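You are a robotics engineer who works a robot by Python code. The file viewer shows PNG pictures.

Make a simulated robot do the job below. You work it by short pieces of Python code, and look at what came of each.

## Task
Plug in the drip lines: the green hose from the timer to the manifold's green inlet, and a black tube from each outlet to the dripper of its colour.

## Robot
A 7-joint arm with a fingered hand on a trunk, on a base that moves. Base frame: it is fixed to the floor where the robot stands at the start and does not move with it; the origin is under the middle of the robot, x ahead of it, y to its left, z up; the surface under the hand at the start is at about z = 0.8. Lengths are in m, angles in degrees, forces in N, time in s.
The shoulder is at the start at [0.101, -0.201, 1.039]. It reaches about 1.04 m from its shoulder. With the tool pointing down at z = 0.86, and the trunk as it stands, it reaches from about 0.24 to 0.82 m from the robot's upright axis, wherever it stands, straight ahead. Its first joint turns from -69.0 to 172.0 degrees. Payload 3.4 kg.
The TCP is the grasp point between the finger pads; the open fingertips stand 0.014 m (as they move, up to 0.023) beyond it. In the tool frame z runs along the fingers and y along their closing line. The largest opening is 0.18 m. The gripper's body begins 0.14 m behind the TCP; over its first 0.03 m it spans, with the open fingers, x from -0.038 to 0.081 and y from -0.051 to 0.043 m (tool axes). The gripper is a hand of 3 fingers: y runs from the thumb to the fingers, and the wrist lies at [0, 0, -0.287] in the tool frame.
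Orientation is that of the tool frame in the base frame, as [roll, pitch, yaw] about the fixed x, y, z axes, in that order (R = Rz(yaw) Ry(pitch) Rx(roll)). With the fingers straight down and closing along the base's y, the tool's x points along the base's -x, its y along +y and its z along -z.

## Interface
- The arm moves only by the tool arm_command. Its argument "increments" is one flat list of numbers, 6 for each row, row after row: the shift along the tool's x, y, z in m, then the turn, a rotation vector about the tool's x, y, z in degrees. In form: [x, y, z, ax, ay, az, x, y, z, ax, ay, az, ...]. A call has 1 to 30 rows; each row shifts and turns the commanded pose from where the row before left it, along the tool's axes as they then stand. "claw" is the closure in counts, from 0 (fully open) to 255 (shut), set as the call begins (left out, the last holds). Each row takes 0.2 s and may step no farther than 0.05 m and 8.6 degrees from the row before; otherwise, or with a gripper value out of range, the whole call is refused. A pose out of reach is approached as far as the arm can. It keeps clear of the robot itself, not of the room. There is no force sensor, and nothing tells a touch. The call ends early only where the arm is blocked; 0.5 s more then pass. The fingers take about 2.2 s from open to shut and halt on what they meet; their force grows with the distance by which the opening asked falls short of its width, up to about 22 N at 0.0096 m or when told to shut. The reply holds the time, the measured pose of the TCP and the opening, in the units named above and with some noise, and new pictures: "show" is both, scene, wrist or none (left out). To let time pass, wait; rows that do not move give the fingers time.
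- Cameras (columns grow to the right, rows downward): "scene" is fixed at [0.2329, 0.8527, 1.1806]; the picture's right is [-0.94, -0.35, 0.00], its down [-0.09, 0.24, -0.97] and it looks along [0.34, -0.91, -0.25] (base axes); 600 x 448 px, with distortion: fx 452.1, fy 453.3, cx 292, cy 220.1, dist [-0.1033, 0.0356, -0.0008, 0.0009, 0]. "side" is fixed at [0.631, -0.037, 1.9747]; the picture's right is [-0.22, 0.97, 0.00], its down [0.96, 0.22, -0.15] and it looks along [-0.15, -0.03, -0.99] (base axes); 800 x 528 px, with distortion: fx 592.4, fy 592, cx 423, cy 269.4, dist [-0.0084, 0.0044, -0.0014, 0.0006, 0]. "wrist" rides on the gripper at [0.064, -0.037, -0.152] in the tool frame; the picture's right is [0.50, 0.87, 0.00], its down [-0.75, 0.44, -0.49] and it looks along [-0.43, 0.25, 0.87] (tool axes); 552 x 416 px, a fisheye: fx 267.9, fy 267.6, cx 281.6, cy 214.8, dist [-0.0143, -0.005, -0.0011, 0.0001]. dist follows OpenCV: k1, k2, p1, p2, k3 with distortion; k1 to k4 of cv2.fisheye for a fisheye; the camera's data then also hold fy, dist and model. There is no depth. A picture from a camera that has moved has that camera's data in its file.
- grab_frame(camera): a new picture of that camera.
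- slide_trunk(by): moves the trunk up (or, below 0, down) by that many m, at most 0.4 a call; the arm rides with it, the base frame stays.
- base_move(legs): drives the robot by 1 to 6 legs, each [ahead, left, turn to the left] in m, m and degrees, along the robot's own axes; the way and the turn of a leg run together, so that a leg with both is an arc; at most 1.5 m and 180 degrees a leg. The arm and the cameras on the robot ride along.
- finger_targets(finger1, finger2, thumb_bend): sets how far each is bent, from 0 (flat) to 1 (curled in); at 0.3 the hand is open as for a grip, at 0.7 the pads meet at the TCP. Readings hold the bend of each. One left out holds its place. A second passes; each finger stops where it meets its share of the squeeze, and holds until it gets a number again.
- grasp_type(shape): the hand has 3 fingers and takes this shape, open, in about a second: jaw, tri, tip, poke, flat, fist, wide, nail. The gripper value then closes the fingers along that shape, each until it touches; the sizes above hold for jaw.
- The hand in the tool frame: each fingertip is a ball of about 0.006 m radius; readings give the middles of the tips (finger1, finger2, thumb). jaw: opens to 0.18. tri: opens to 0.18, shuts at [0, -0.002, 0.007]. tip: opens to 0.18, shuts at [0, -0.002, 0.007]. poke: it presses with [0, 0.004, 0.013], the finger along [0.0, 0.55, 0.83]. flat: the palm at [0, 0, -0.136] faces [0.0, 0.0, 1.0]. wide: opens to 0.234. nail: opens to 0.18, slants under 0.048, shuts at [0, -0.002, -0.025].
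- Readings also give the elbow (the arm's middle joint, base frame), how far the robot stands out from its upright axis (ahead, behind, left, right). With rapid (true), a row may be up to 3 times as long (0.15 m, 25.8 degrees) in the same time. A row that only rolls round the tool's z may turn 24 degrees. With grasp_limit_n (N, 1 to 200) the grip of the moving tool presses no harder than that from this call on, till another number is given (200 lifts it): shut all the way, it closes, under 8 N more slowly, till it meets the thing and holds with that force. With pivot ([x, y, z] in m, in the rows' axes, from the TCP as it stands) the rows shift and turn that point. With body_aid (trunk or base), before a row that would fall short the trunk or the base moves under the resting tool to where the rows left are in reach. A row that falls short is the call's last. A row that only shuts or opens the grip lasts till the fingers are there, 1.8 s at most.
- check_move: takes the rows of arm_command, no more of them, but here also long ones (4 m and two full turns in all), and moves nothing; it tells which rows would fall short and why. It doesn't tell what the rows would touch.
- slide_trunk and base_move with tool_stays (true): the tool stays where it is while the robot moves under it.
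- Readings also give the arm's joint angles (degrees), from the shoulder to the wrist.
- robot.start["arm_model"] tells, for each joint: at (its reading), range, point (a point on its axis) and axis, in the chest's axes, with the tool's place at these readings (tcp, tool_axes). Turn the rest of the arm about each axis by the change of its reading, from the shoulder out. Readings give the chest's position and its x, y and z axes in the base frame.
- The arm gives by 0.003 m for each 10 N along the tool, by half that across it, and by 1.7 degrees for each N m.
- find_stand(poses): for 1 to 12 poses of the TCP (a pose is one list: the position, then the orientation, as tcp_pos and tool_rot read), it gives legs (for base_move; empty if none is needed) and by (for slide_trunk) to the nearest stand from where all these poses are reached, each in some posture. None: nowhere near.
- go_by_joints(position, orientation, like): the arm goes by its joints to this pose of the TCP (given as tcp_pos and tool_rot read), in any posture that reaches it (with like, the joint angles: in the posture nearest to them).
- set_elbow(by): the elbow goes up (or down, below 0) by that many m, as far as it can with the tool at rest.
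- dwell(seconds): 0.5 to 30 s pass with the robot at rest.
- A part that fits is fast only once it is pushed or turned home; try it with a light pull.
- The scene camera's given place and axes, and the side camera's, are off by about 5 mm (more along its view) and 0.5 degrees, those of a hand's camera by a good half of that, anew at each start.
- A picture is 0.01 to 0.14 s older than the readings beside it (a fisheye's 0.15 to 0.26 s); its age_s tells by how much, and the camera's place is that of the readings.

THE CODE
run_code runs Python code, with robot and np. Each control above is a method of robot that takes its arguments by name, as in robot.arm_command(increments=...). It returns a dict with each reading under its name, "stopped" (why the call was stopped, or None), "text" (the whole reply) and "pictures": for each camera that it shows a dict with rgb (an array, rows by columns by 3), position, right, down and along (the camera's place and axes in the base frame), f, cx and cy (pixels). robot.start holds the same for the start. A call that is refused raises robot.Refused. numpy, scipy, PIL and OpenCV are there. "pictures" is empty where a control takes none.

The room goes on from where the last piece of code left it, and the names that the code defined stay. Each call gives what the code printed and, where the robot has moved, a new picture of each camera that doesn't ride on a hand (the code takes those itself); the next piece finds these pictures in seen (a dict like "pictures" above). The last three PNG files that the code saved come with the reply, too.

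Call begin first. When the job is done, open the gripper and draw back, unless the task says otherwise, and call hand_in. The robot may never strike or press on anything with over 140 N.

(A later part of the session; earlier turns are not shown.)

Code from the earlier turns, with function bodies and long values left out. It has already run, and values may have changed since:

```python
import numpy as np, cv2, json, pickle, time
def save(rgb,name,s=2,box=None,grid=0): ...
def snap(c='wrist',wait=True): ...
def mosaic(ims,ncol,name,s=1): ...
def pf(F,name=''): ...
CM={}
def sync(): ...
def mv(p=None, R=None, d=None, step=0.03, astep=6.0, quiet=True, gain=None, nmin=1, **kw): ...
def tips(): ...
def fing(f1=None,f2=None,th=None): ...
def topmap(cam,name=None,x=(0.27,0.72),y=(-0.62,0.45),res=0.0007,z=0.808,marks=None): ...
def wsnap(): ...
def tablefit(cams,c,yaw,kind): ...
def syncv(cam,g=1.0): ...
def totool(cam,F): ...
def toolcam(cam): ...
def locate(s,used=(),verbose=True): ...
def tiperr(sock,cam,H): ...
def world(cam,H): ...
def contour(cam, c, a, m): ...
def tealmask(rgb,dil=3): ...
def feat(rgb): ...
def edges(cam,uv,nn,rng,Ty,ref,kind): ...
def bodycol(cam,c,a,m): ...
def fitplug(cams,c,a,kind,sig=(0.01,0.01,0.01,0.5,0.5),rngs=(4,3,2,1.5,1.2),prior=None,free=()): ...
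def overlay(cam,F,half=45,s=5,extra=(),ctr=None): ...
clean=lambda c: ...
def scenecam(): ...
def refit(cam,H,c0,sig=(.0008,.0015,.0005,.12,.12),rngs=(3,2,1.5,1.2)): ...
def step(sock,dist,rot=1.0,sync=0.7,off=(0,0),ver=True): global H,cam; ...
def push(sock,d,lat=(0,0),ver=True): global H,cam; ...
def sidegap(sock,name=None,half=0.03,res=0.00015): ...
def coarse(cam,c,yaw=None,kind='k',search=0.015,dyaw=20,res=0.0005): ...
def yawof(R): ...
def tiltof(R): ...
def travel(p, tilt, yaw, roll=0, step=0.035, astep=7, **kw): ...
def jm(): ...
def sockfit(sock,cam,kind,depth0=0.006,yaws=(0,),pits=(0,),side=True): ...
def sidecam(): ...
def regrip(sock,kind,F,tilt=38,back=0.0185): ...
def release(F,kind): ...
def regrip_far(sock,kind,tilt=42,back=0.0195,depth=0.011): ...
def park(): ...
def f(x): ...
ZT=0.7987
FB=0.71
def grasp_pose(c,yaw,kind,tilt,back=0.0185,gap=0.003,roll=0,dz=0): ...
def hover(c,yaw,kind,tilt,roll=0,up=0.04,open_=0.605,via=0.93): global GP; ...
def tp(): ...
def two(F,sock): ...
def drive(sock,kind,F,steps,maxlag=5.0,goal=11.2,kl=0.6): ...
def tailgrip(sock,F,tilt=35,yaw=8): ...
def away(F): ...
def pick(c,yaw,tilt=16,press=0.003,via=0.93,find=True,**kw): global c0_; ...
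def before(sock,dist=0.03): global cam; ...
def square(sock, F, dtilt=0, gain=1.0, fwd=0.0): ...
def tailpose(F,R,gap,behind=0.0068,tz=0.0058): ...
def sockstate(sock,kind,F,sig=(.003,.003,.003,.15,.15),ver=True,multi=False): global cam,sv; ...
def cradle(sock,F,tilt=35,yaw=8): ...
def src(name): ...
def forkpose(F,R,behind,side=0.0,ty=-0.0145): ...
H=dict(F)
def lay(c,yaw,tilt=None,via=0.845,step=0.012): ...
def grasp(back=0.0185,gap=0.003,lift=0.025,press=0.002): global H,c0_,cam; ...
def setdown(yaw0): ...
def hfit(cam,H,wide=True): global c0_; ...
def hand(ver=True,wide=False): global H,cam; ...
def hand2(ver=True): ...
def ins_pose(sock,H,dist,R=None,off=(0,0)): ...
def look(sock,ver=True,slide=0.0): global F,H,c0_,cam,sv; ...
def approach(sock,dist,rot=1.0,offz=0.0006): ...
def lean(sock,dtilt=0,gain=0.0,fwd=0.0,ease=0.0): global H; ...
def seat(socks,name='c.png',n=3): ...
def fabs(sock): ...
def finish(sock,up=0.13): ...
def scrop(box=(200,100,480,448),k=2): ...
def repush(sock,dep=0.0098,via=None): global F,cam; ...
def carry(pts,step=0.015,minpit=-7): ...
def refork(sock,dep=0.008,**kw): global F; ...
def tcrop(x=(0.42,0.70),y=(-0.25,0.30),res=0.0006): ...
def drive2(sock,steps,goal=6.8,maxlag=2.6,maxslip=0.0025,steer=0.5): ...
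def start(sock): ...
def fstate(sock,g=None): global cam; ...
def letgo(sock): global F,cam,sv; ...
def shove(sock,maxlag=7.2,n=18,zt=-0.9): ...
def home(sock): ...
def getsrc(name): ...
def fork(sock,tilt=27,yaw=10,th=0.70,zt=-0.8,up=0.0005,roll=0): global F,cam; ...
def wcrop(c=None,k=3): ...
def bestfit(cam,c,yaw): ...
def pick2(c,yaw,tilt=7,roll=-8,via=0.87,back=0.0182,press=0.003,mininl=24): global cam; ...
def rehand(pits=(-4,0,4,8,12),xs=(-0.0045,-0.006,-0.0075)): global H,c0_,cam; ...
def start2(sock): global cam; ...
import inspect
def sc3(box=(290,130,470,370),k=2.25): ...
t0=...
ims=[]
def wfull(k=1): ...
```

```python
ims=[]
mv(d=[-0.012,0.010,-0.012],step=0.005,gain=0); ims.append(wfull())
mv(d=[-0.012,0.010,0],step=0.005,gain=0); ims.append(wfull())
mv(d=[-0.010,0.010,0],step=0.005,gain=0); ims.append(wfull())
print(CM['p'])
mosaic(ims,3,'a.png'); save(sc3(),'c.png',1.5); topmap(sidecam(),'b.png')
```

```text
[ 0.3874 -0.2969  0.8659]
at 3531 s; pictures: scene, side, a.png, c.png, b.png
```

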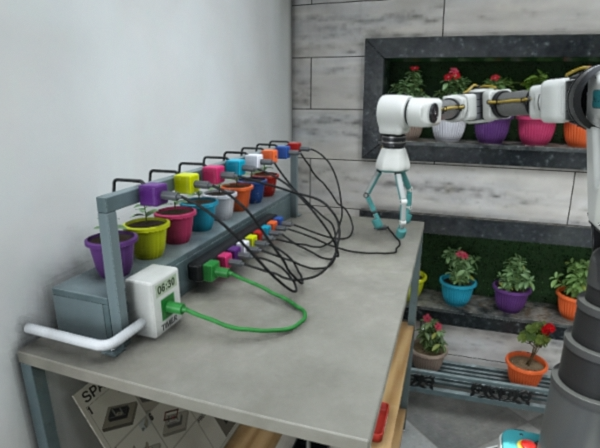

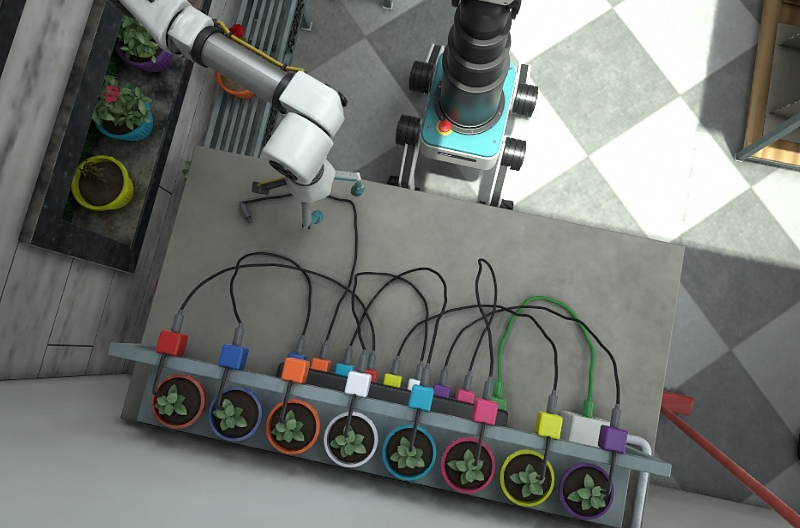

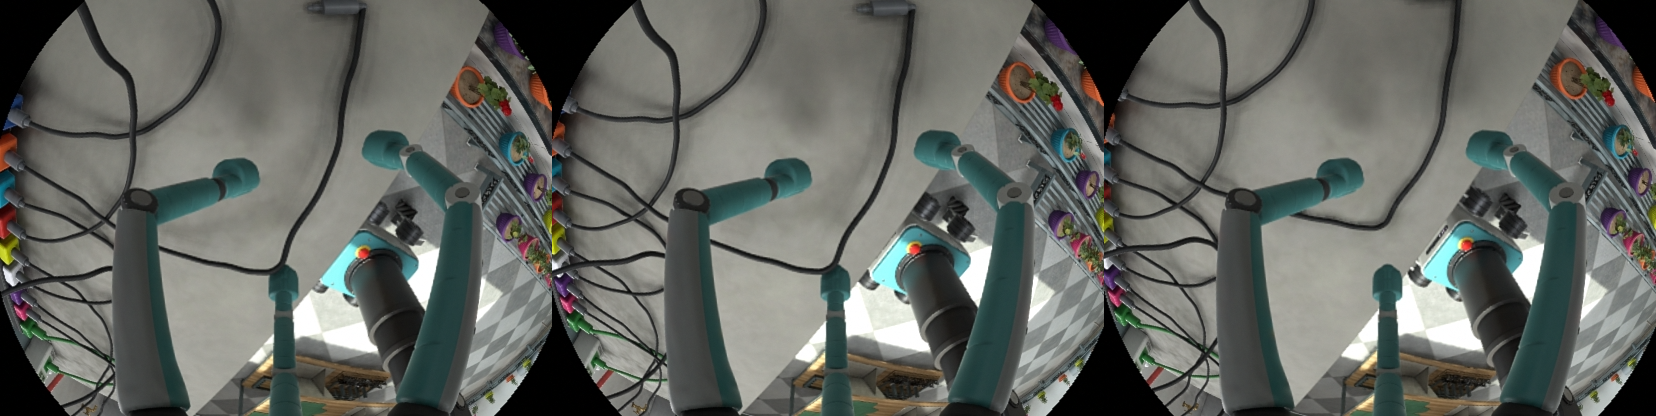

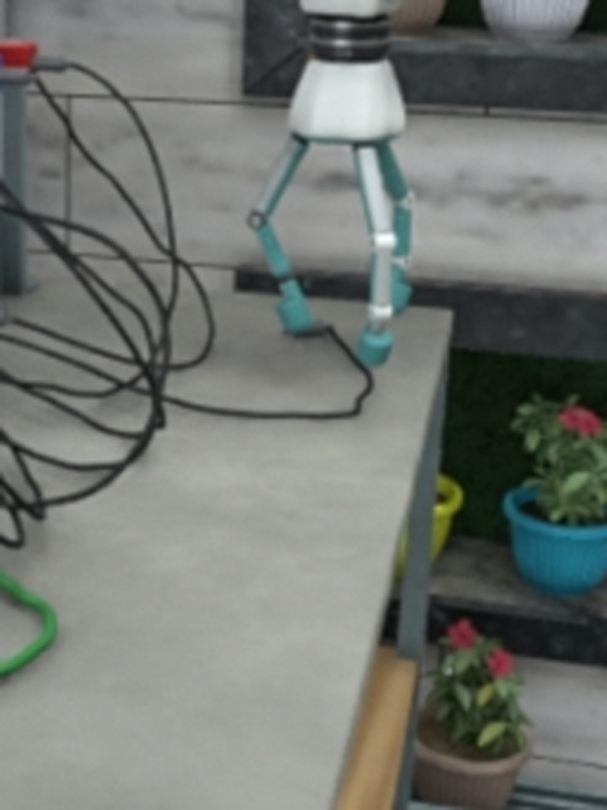

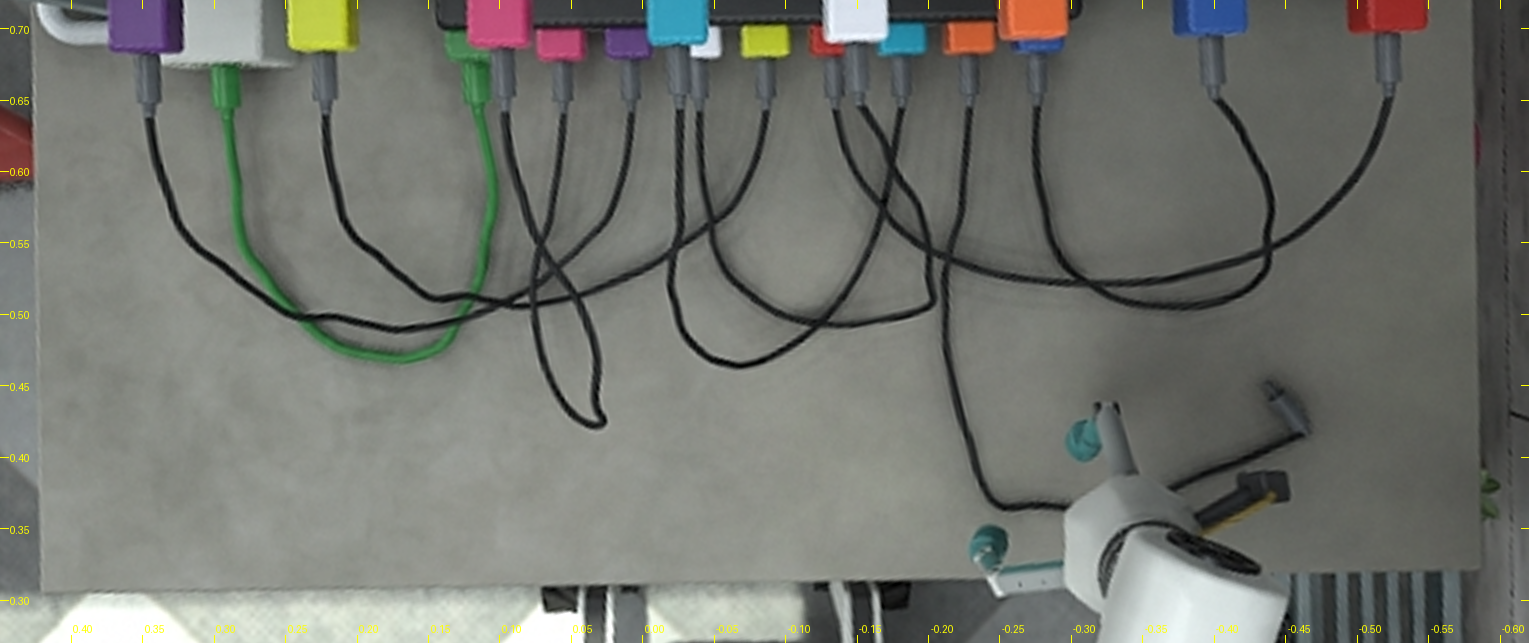

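```python
mv(d=[0,0,0.05],step=0.015,gain=0)
fing(FB,FB,0.6)
travel((0.37,-0.30,0.93),0,60,step=0.015)
seat(['m_orange'],'c.png',3)
sv=sidecam(); topmap(sv,'b.png')
print(coarse(sv,[0.433,-0.452],37,'k',search=0.012,dyaw=20))
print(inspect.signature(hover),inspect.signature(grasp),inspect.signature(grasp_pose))
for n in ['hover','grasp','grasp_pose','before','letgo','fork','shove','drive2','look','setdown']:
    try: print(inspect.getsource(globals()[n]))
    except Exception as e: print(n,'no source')
```

```text
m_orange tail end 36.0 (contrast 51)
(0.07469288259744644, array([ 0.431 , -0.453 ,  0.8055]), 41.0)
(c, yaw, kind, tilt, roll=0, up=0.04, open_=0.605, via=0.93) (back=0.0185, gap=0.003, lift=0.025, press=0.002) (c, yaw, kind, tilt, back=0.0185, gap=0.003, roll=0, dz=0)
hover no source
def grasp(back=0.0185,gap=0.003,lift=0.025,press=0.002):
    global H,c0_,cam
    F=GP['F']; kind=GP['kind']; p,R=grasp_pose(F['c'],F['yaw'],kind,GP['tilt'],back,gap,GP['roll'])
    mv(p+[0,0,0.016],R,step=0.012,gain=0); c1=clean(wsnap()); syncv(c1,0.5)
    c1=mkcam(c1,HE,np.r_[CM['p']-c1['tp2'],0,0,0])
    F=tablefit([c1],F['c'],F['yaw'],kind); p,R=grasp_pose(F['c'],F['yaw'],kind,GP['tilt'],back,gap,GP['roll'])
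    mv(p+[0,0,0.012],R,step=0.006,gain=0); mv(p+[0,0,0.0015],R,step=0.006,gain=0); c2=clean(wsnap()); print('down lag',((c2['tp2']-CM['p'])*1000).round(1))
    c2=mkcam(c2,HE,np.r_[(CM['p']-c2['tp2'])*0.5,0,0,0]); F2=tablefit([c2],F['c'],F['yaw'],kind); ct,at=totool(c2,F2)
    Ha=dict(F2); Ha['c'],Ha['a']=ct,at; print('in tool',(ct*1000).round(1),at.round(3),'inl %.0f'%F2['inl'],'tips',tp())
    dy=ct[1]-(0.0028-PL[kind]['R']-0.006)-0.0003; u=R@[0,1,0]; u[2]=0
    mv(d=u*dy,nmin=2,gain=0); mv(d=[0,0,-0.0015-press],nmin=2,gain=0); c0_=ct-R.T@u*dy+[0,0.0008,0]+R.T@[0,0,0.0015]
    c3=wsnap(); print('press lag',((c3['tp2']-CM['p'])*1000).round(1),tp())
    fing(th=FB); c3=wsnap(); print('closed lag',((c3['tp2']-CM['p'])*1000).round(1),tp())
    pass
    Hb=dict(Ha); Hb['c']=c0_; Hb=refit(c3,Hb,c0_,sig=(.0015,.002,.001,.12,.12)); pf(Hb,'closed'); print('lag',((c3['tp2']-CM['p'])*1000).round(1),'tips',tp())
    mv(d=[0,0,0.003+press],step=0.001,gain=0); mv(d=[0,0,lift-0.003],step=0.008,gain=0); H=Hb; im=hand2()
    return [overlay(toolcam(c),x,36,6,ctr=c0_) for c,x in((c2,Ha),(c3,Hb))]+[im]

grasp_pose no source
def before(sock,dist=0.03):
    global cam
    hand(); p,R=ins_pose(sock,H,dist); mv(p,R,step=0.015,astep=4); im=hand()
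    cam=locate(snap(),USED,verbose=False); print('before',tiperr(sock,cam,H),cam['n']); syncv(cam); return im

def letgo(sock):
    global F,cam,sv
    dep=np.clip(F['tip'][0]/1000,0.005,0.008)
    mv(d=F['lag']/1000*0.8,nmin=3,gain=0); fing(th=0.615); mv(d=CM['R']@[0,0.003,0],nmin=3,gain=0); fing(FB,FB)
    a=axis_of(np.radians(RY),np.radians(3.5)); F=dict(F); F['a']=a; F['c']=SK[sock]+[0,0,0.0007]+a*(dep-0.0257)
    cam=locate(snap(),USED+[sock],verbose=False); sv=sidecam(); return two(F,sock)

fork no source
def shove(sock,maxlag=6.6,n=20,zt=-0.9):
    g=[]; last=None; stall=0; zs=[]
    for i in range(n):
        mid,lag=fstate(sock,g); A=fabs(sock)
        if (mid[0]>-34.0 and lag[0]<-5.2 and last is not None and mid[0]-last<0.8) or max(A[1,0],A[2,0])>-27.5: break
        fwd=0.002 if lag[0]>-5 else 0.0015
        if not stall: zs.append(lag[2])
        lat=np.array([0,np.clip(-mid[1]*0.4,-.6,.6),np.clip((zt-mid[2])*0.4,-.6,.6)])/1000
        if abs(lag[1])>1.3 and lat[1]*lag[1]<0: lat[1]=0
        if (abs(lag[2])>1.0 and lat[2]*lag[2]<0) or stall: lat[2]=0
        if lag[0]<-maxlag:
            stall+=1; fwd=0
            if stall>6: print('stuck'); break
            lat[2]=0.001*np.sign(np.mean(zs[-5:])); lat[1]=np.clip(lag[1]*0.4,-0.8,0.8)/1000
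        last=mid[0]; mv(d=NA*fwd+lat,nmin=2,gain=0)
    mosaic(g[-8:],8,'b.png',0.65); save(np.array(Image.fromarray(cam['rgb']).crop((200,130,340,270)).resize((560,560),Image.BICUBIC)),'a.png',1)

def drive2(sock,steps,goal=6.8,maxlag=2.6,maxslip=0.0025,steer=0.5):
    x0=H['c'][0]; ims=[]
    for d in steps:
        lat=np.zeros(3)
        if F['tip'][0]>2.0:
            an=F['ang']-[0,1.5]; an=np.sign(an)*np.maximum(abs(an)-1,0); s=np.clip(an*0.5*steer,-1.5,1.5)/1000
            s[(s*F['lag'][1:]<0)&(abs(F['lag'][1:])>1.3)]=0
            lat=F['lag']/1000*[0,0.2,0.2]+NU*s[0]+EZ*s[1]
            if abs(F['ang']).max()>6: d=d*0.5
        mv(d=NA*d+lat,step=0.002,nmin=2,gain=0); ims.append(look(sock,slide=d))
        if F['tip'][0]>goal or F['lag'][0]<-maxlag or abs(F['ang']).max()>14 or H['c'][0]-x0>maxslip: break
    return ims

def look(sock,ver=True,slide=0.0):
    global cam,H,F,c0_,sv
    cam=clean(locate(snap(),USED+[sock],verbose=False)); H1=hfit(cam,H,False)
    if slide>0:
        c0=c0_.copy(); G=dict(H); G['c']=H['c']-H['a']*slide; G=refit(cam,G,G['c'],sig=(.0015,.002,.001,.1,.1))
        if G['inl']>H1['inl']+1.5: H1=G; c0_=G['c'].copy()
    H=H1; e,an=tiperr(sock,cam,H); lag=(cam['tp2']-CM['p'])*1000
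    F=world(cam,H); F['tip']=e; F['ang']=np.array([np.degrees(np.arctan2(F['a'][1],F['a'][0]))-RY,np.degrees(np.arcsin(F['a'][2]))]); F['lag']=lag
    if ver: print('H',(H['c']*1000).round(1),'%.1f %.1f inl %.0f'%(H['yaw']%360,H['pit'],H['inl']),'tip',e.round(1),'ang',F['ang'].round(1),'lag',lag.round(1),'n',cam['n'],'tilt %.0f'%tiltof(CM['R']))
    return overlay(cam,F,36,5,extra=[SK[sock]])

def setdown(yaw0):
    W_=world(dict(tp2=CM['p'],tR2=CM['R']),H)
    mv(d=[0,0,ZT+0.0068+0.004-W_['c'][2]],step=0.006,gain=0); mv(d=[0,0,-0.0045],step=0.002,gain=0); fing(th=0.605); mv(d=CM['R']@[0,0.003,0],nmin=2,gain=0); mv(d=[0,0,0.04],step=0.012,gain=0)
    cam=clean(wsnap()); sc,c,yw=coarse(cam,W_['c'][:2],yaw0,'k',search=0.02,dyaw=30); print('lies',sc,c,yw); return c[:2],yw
at 3535 s; pictures: scene, side, c.png, b.png
```

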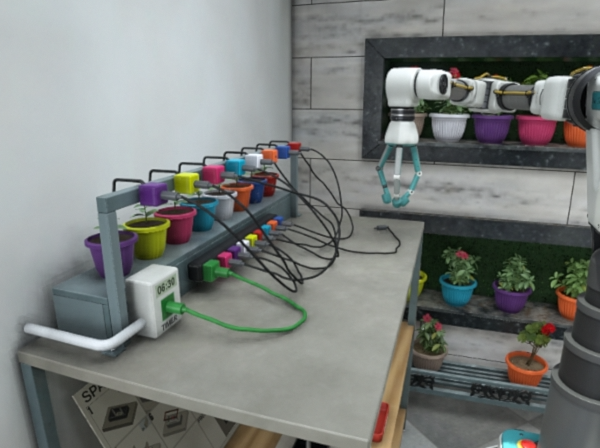

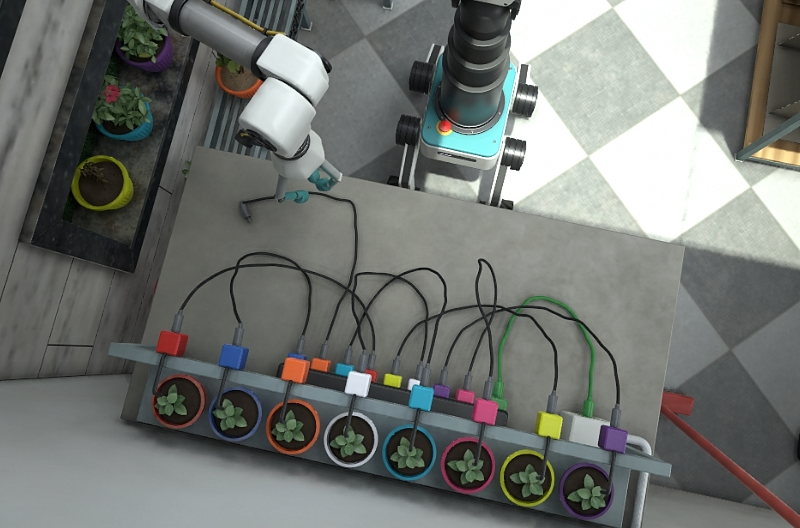

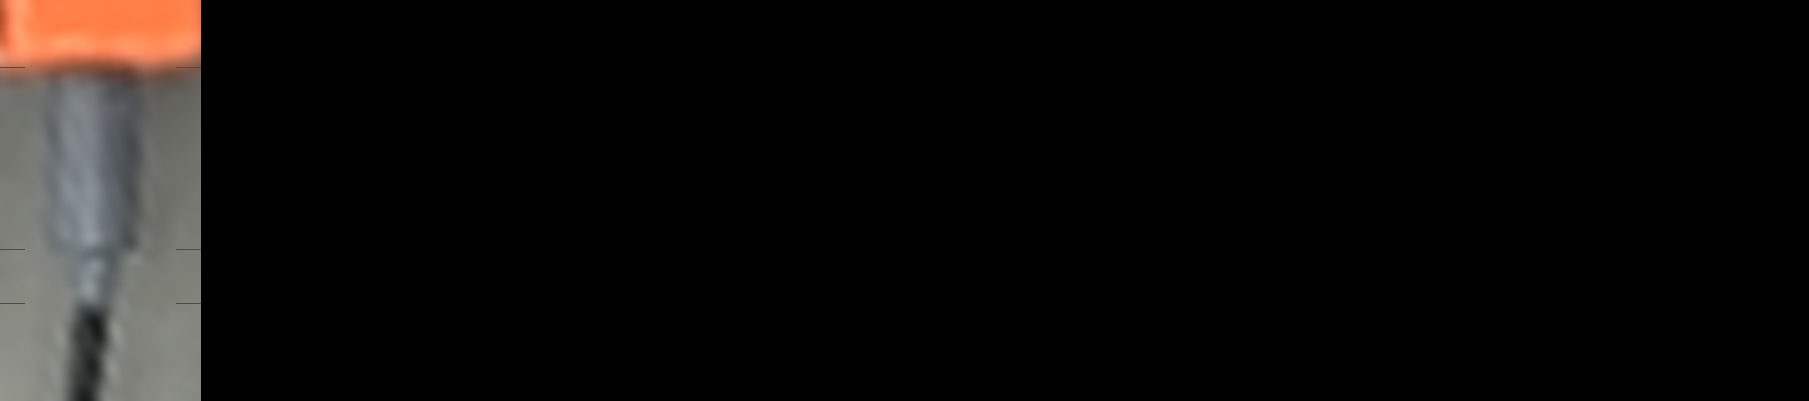

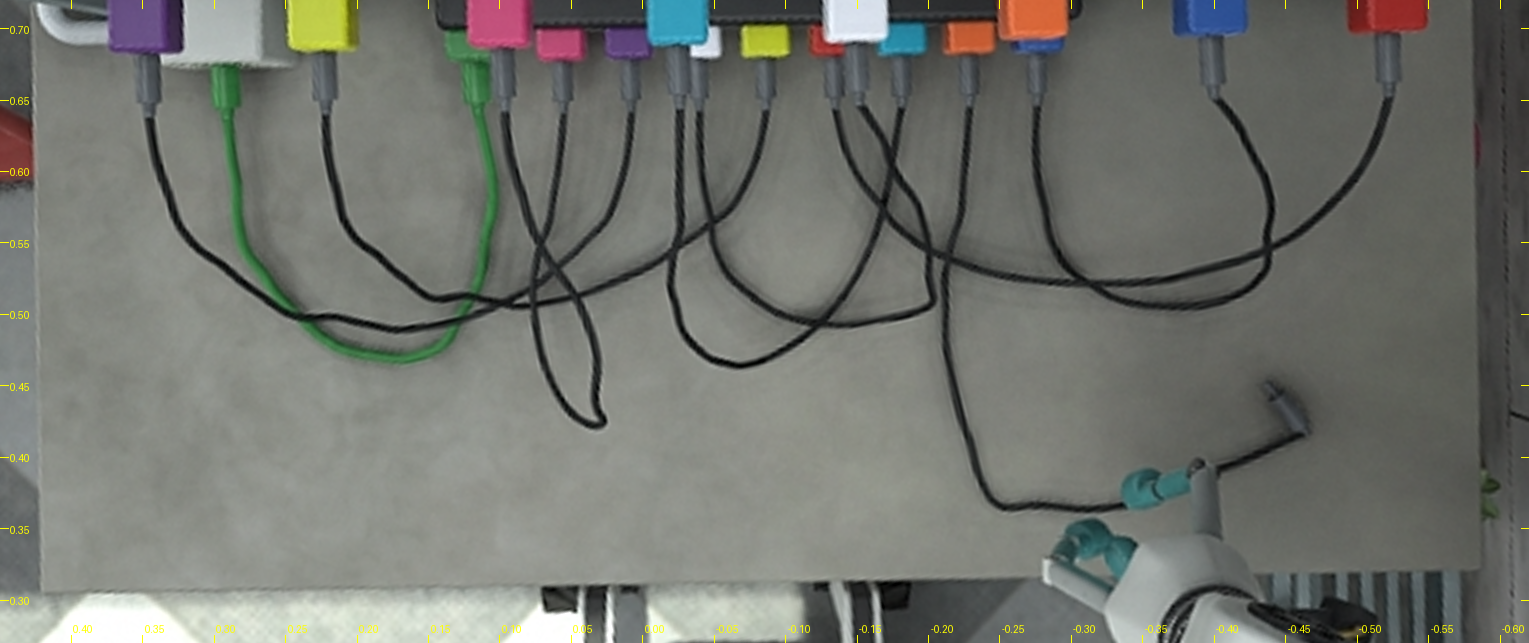

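```python
c=np.array([0.431,-0.453]); yaw=39
cam,F0=hover(c,yaw,'k',7,roll=-8,via=0.90)
F_=max([bestfit(cam,F0['c'],F0['yaw']),bestfit(cam,c,yaw)],key=lambda f:f['inl']); pf(F_,'best')
save(overlay(cam,F_,36,6),'a.png',1.5); save(cam['rgb'],'b.png',1.5)
print(GP['tilt'],GP['roll'],GP['kind'],CM['p'])
```

```text
hover c [ 0.4314 -0.4491  0.8055] yaw 27.8 pit 0.0 sd [0.16 0.19 0.2 ] [0.6 0.5] inl 10
score 0.020 shift [ 0.4  3.9 -0. ] J (array([ 82.1,  79.1, -85.1, 129.5,  73.8, -80.5, -77.7]), np.float64(14.5)) elbow [0.0613, -0.6422, 1.1598]
best c [ 0.432  -0.4536  0.8055] yaw 39.3 pit 0.2 sd [0.11 0.1  0.2 ] [0.3 0.5] inl 38
7 -8 k [ 0.4171 -0.4452  0.8543]
at 3540 s; pictures: scene, side, a.png, b.png
```

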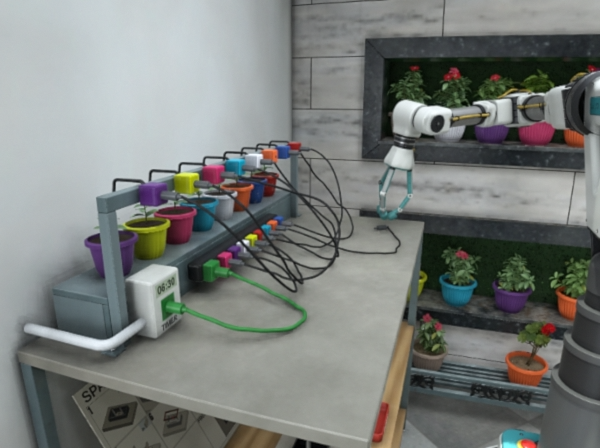

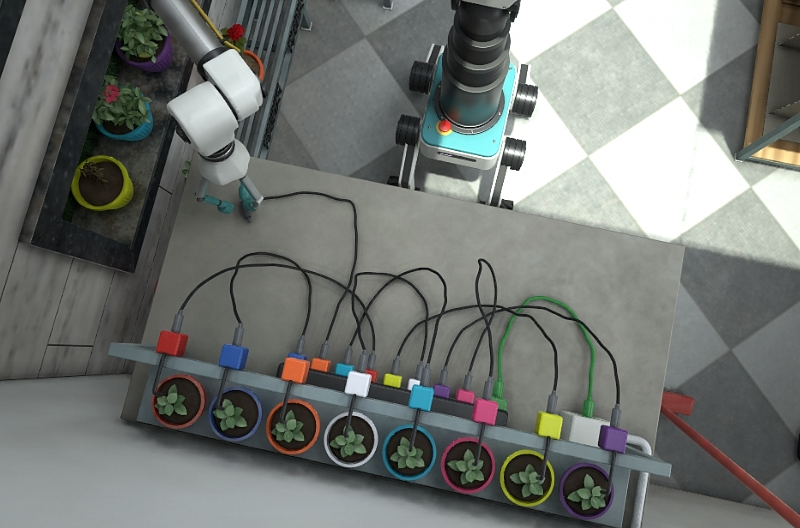

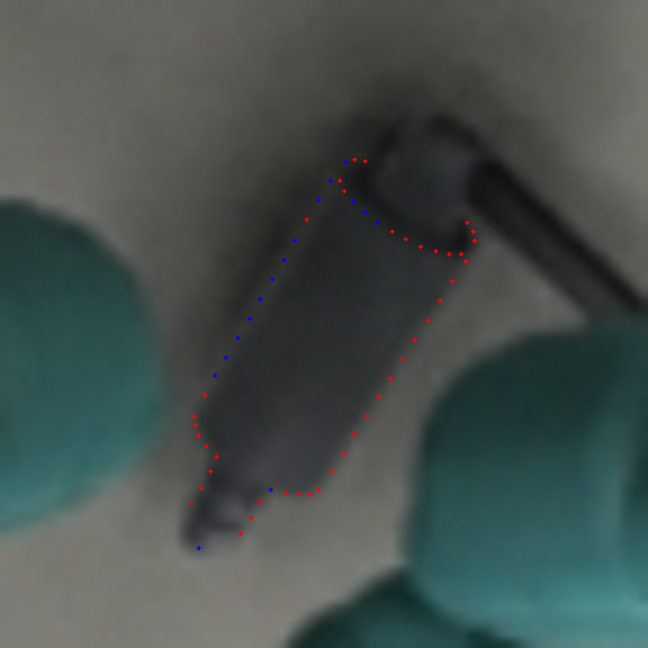

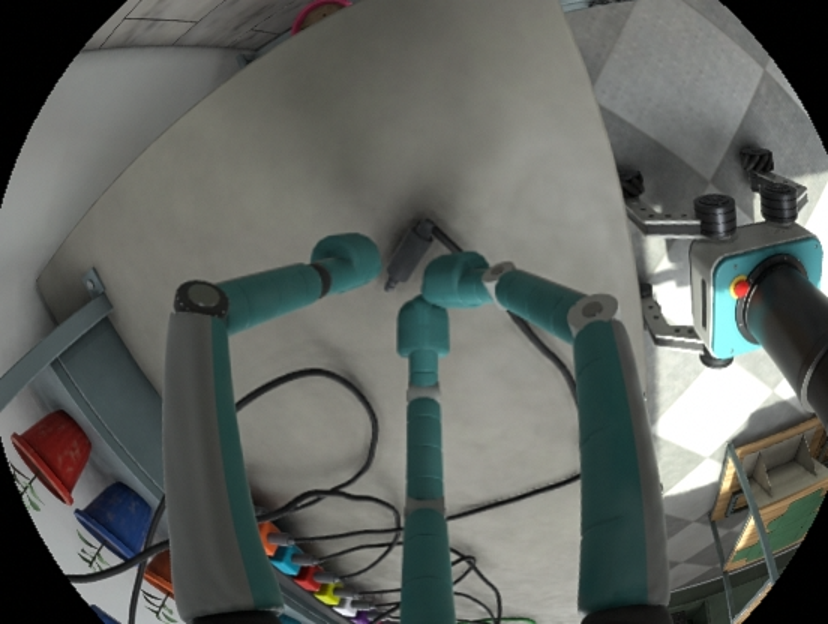

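```python
GP['F']=F_
i0=overlay(cam,F_,36,6)
ims=grasp(back=0.0175,press=0.003); mosaic([i0]+ims,4,'a.png'); print(tp())
```

```text
down lag [ 0.7 -0.4  0.3]
in tool [ -2.7 -11.2  13.3] [-0.994  0.008  0.11 ] inl 21 tips [4.3, 2.0, 5.4, -4.9, 2.3, 6.7, -0.1, -28.7, 8.0]
press lag [ 2.2 -0.3  2.3] [4.8, 0.9, 6.7, -4.9, 2.3, 6.7, -0.1, -28.7, 8.0]
closed lag [-0.  -0.6  1.9] [4.4, 1.2, 5.7, -4.2, 1.4, 5.9, -0.4, -20.6, 9.9]
closed c [-0.0016 -0.01    0.0116] yaw 178.6 pit 3.5 sd [0.39 0.19 0.85] [0.5 0.7] inl 17
lag [-0.  -0.6  1.9] tips [4.4, 1.2, 5.7, -4.2, 1.4, 5.9, -0.4, -20.6, 9.9]
H [-4.2 -9.3  9.9] 178.5 -18.1 inl 21 [4.2, 2.4, 7.4, -4.2, 1.4, 5.9, -0.4, -20.6, 9.9] Jm 15
[4.2, 2.4, 7.4, -4.2, 1.4, 5.9, -0.4, -20.6, 9.9]
at 3552 s; pictures: scene, side, a.png
```

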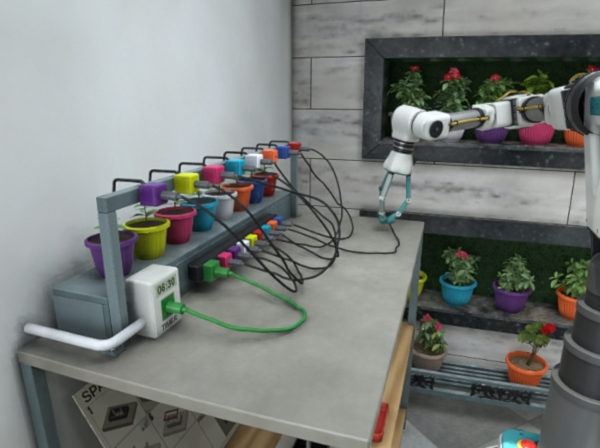

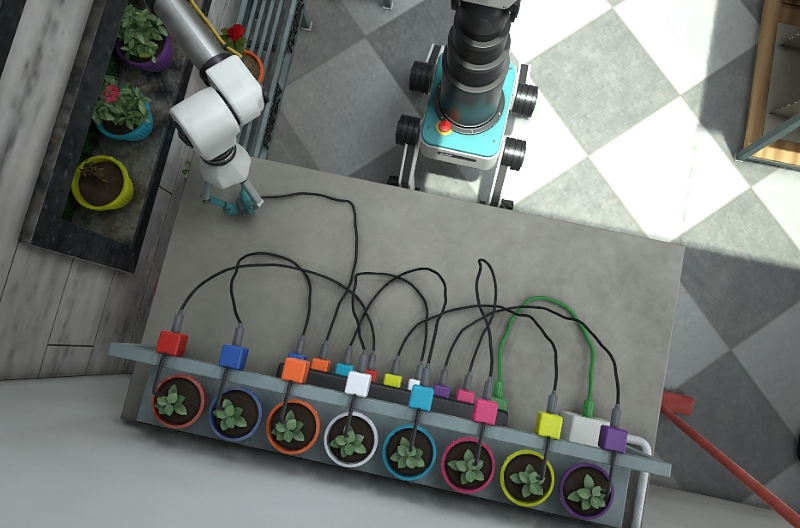

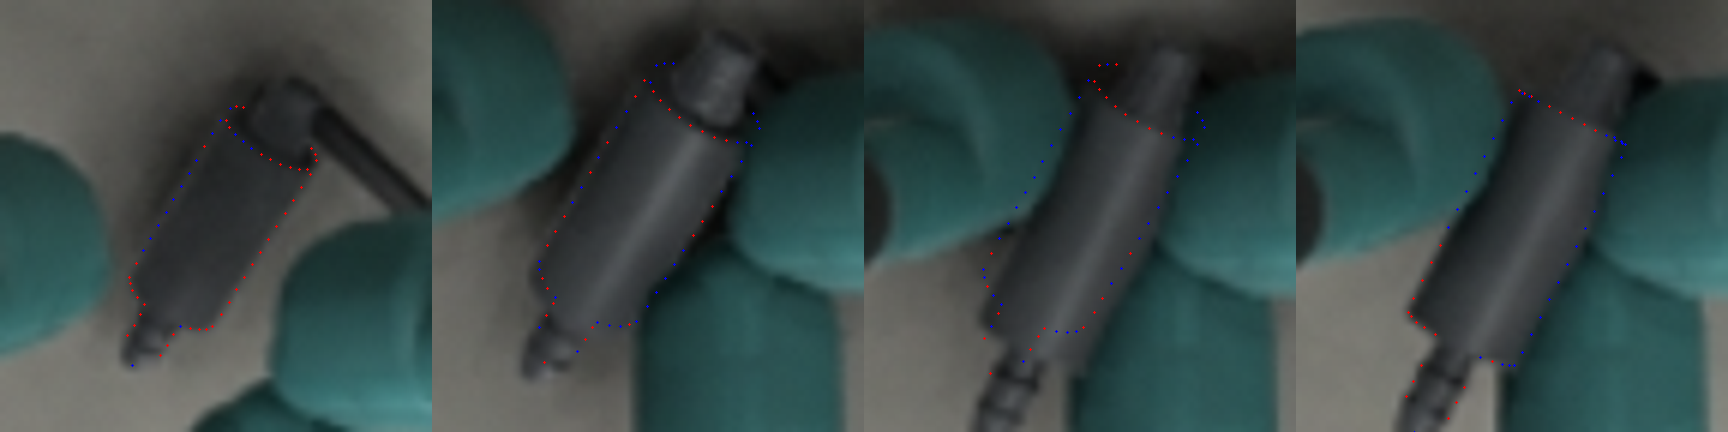

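```python
W_=world(dict(tp2=CM['p'],tR2=CM['R']),H); print(W_['c'],W_['a'],CM['p'])
ims=[]
for yw,pc in [(15,(0.434,-0.46)),(-12,(0.436,-0.468)),(-38,(0.434,-0.475))]:
    p,R=grasp_pose(np.array([pc[0],pc[1],ZT+0.0068]),yw,'k',7,0.0175,0.003,-8)
    mv(p+[0,0,0.02],R,step=0.008,astep=4,gain=0); ims.append(hand())
mosaic(ims,3,'a.png'); save(snap()['rgb'],'b.png',1.5)
```

```text
[ 0.4307 -0.4525  0.8322] [0.661  0.6244 0.4161] [ 0.4199 -0.4476  0.8401]
H [-3.4 -9.1  8.2] 179.6 -15.4 inl 20 [4.2, 2.4, 7.4, -4.2, 1.4, 5.9, -0.4, -20.6, 9.9] Jm 16
H [-3.  -8.2  9.3] 182.8 -10.9 inl 19 [4.2, 2.4, 7.4, -4.2, 1.4, 5.9, -0.4, -20.6, 9.9] Jm 21
H [-4.3 -9.3  8.8] 180.9 -25.9 inl 21 [4.2, 2.4, 7.4, -4.2, 1.4, 5.9, -0.4, -20.6, 9.9] Jm 21
at 3562 s; pictures: scene, side, a.png, b.png
```

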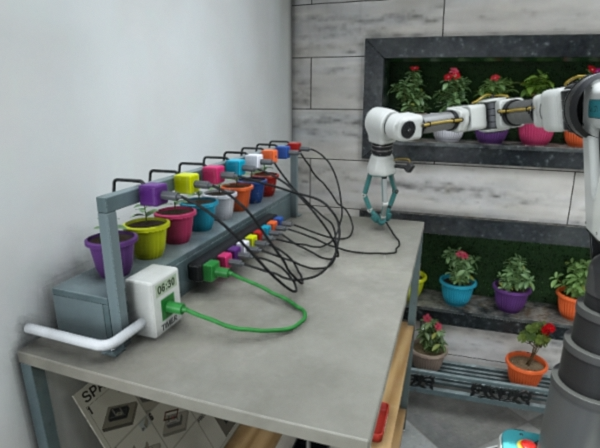

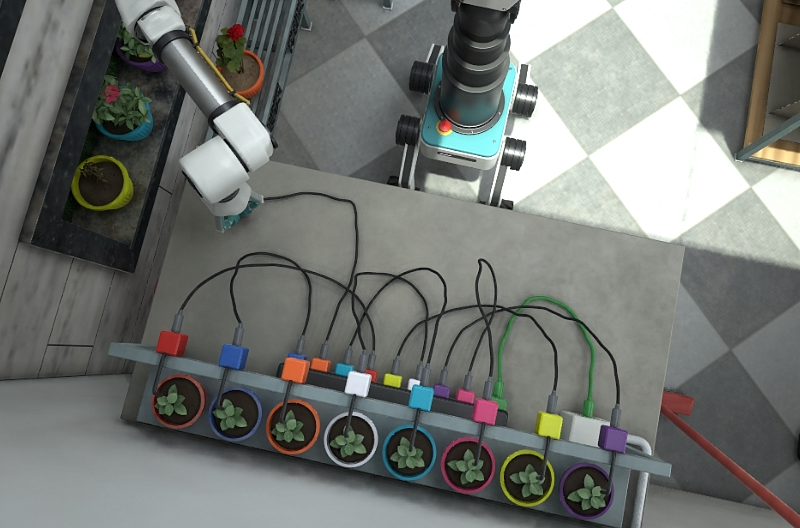

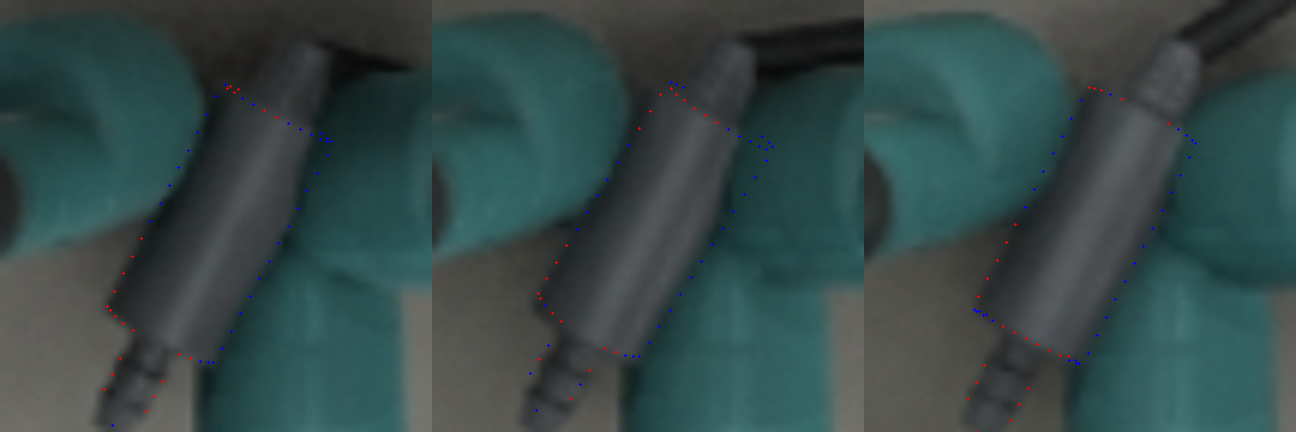

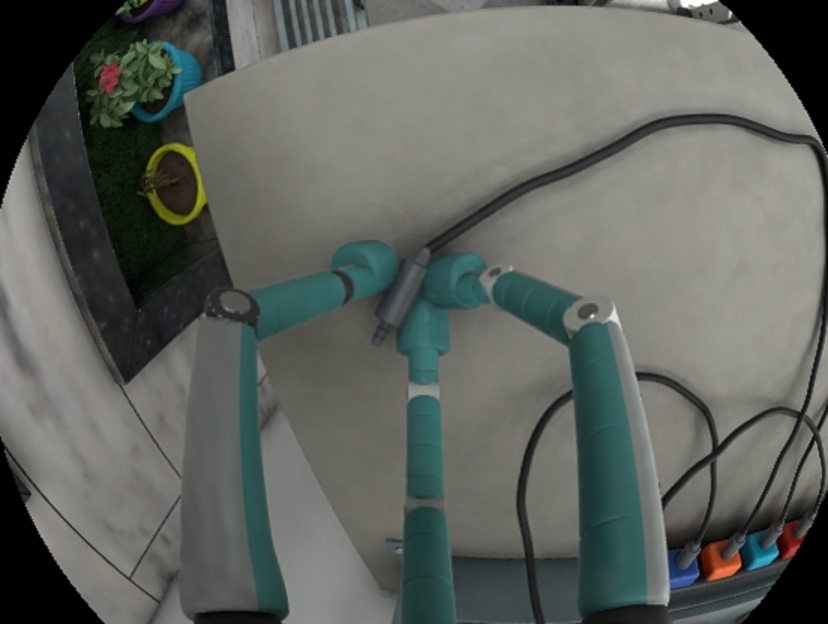

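```python
c,yaw=setdown(-38)
save(snap()['rgb'],'b.png',1.5)
```

```text
lies 0.08954579383134842 [ 0.4362 -0.4746  0.8055] -34.0
at 3570 s; pictures: scene, side, b.png
```

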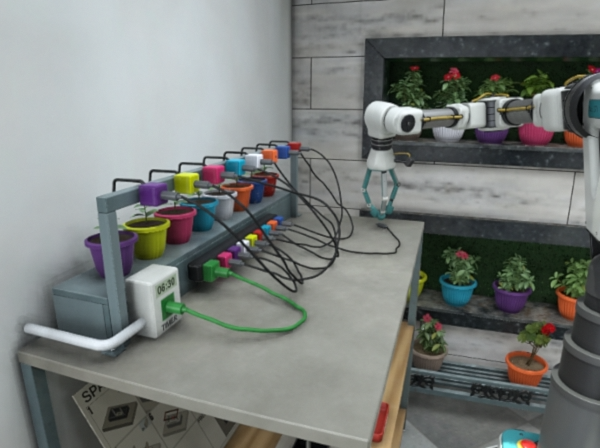

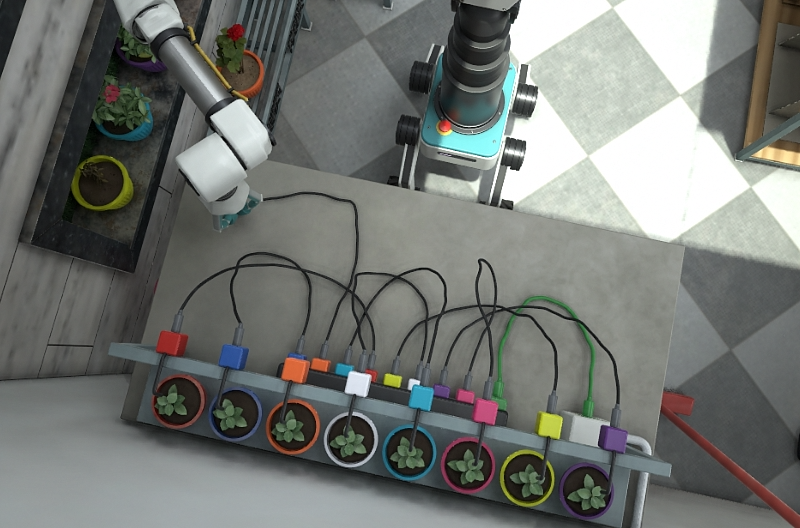

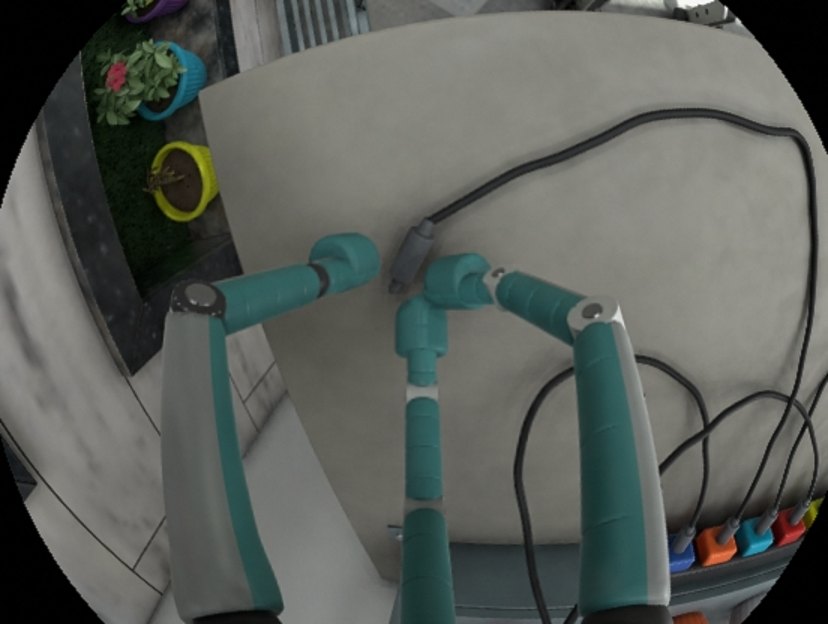

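```python
pick2(c,yaw,via=0.855,back=0.0178); print(tp())
```

```text
hover c [ 0.4349 -0.474   0.8055] yaw -33.6 pit 0.4 sd [0.12 0.1  0.2 ] [0.3 0.5] inl 33
score 0.087 shift [-1.3  0.7  0. ] J (array([ 84.9,  68.1, -85.1, 119.5,  76.5, -95.9,  -5.5]), np.float64(19.099999999999994)) elbow [0.1304, -0.6164, 1.1455]
best c [ 0.4349 -0.474   0.8055] yaw -33.6 pit 0.4 sd [0.12 0.1  0.2 ] [0.4 0.5] inl 34
down lag [-0.  -0.3 -0.1]
in tool [ -4.7 -11.5  12.6] [-0.993 -0.018  0.116] inl 24 tips [5.0, 3.2, 6.3, -5.1, 0.6, 6.2, -0.1, -28.9, 6.6]
press lag [-0.1  0.5  1.1] [3.3, 2.1, 5.4, -6.5, 1.5, 6.1, -0.1, -28.9, 6.6]
closed lag [-1.5  0.3  2.1] [7.5, 2.7, 6.8, -2.4, 1.5, 4.8, -0.6, -19.9, 10.7]
closed c [-0.0039 -0.0083  0.0111] yaw -182.8 pit 4.2 sd [0.45 0.18 0.92] [0.5 0.8] inl 15
lag [-1.5  0.3  2.1] tips [7.5, 2.7, 6.8, -2.4, 1.5, 4.8, -0.6, -19.9, 10.7]
H [-5.  -8.3 11. ] 181.5 9.2 inl 17 [4.1, 1.8, 6.5, -4.7, 2.3, 7.5, 0.2, -20.4, 11.3] Jm 22
[4.1, 1.8, 6.5, -4.7, 2.3, 7.5, 0.2, -20.4, 11.3]
at 3586 s; pictures: scene, side, a.png
```

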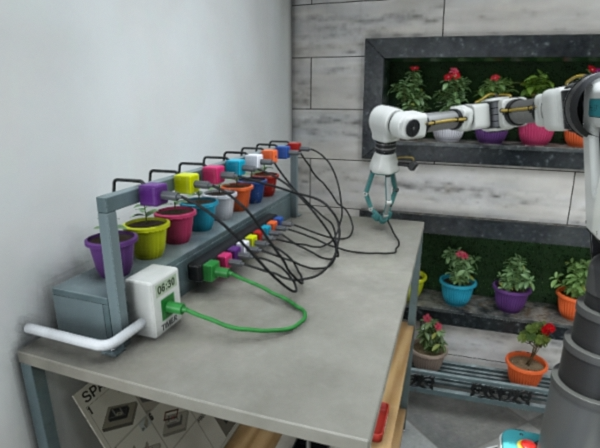

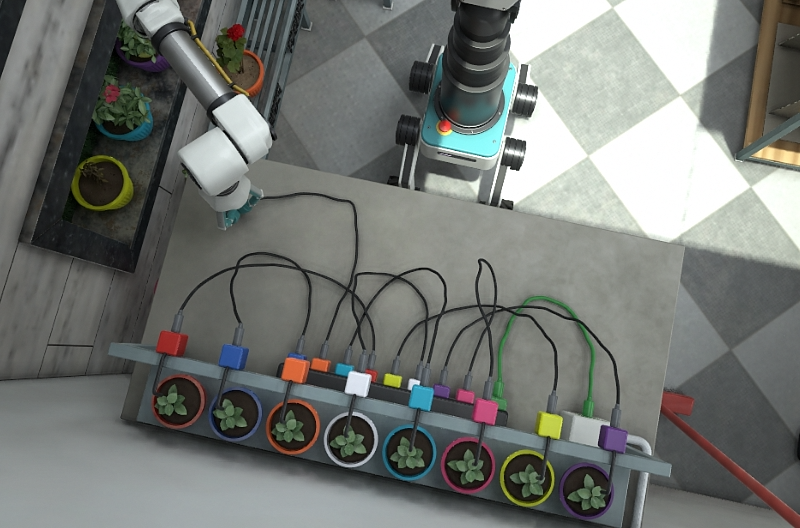

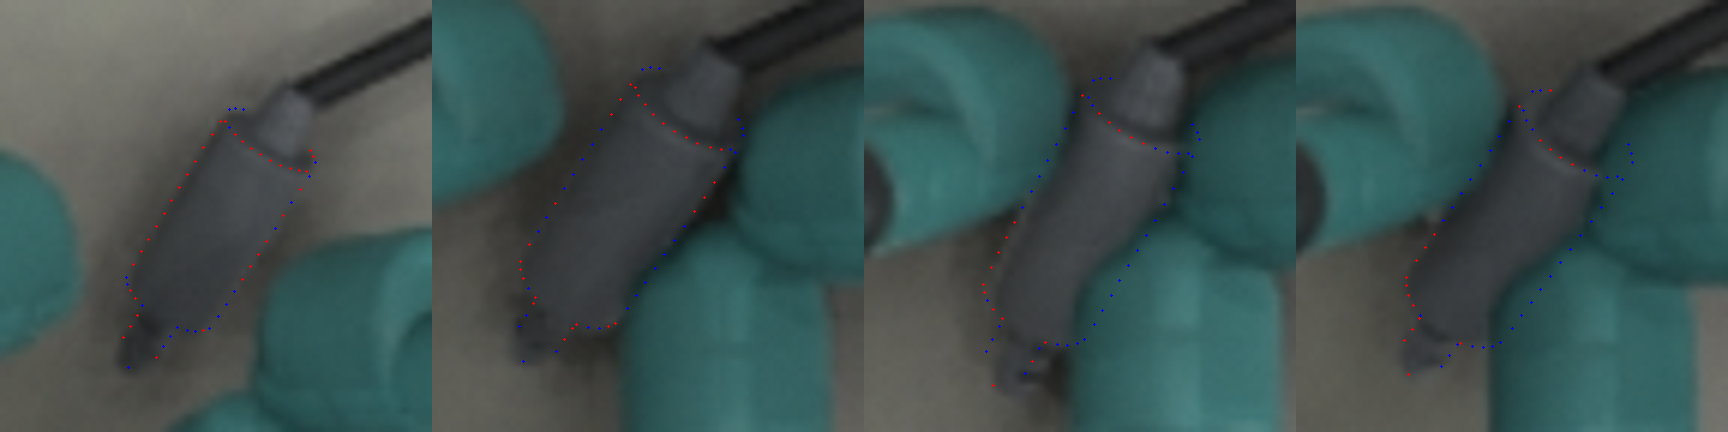

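```python
ims=[]
mv(d=[-0.005,0.005,0.025],step=0.008,gain=0); ims.append(hand())
r=rehand(); print(type(r)); 
ims.append(hand())
mosaic(ims,3,'a.png'); print(tp()); save(wcrop(),'b.png',1)
```

```text
H [-5.1 -8.8 11.3] 180.7 8.9 inl 24 [4.1, 1.8, 6.5, -4.7, 2.3, 7.5, 0.2, -20.4, 11.3] Jm 19
[-5.5 -8.7 12. ] 180.6 8.7 inl 24.0
[-5.2 -8.8 11.5] 180.7 9.0 inl 23.9
[-5.2 -8.8 11.5] 180.7 9.0 inl 23.9
[-5.4 -8.7 11.9] 180.7 8.7 inl 23.9
<class 'numpy.ndarray'>
H [-5.6 -8.7 12.3] 180.6 8.5 inl 24 [4.1, 1.8, 6.5, -4.7, 2.3, 7.5, 0.2, -20.4, 11.3] Jm 19
[4.1, 1.8, 6.5, -4.7, 2.3, 7.5, 0.2, -20.4, 11.3]
at 3589 s; pictures: scene, side, a.png, b.png
```

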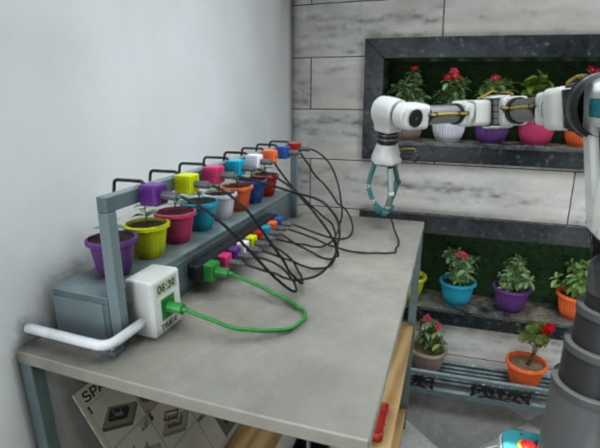

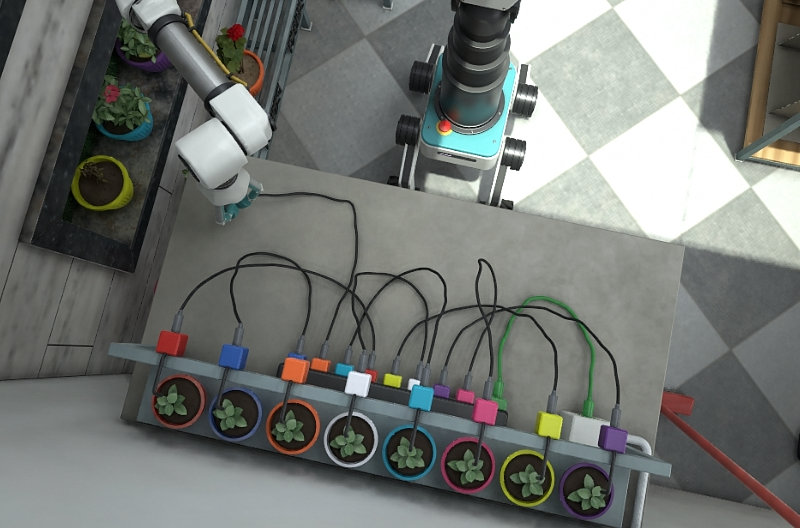

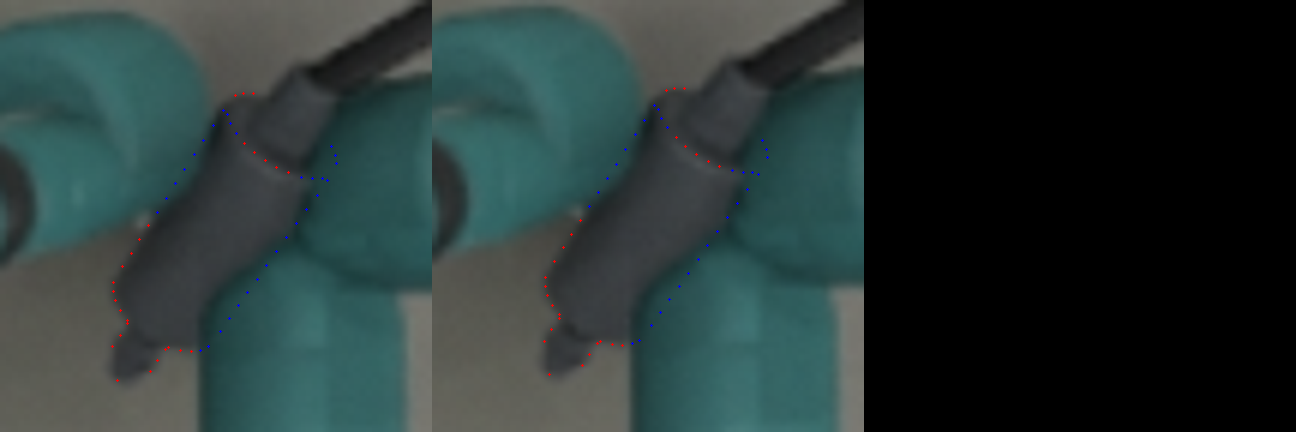

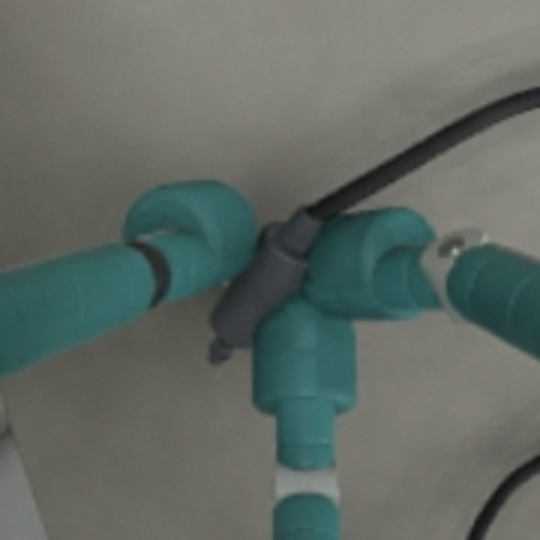

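```python
ok=carry([((0.42,-0.44,0.92),7,-25),((0.44,-0.38,0.99),7,-12),((0.49,-0.30,1.05),7,-3),((0.56,-0.24,1.065),7,0)],step=0.012); print(ok)
save(snap()['rgb'],'b.png',1.5)
```

```text
H [-5.6 -8.9 12.4] 180.0 8.5 inl 24 [4.1, 1.8, 6.5, -5.1, 0.6, 7.0, 0.2, -20.4, 11.3] Jm 17
H [-5.6 -8.7 12.5] 180.5 8.9 inl 24 [4.1, 1.8, 6.5, -5.1, 0.6, 7.0, 0.2, -20.4, 11.3] Jm 15
H [-5.7 -8.6 12.1] 180.5 7.8 inl 20 [4.1, 1.8, 6.5, -5.1, 0.6, 7.0, 0.2, -20.4, 11.3] Jm 10
H [-5.6 -8.6 12.1] 181.1 8.0 inl 18 [4.1, 1.8, 6.5, -5.1, 0.6, 7.0, 0.2, -20.4, 11.3] Jm 13
True
at 3603 s; pictures: scene, side, a.png, b.png
```

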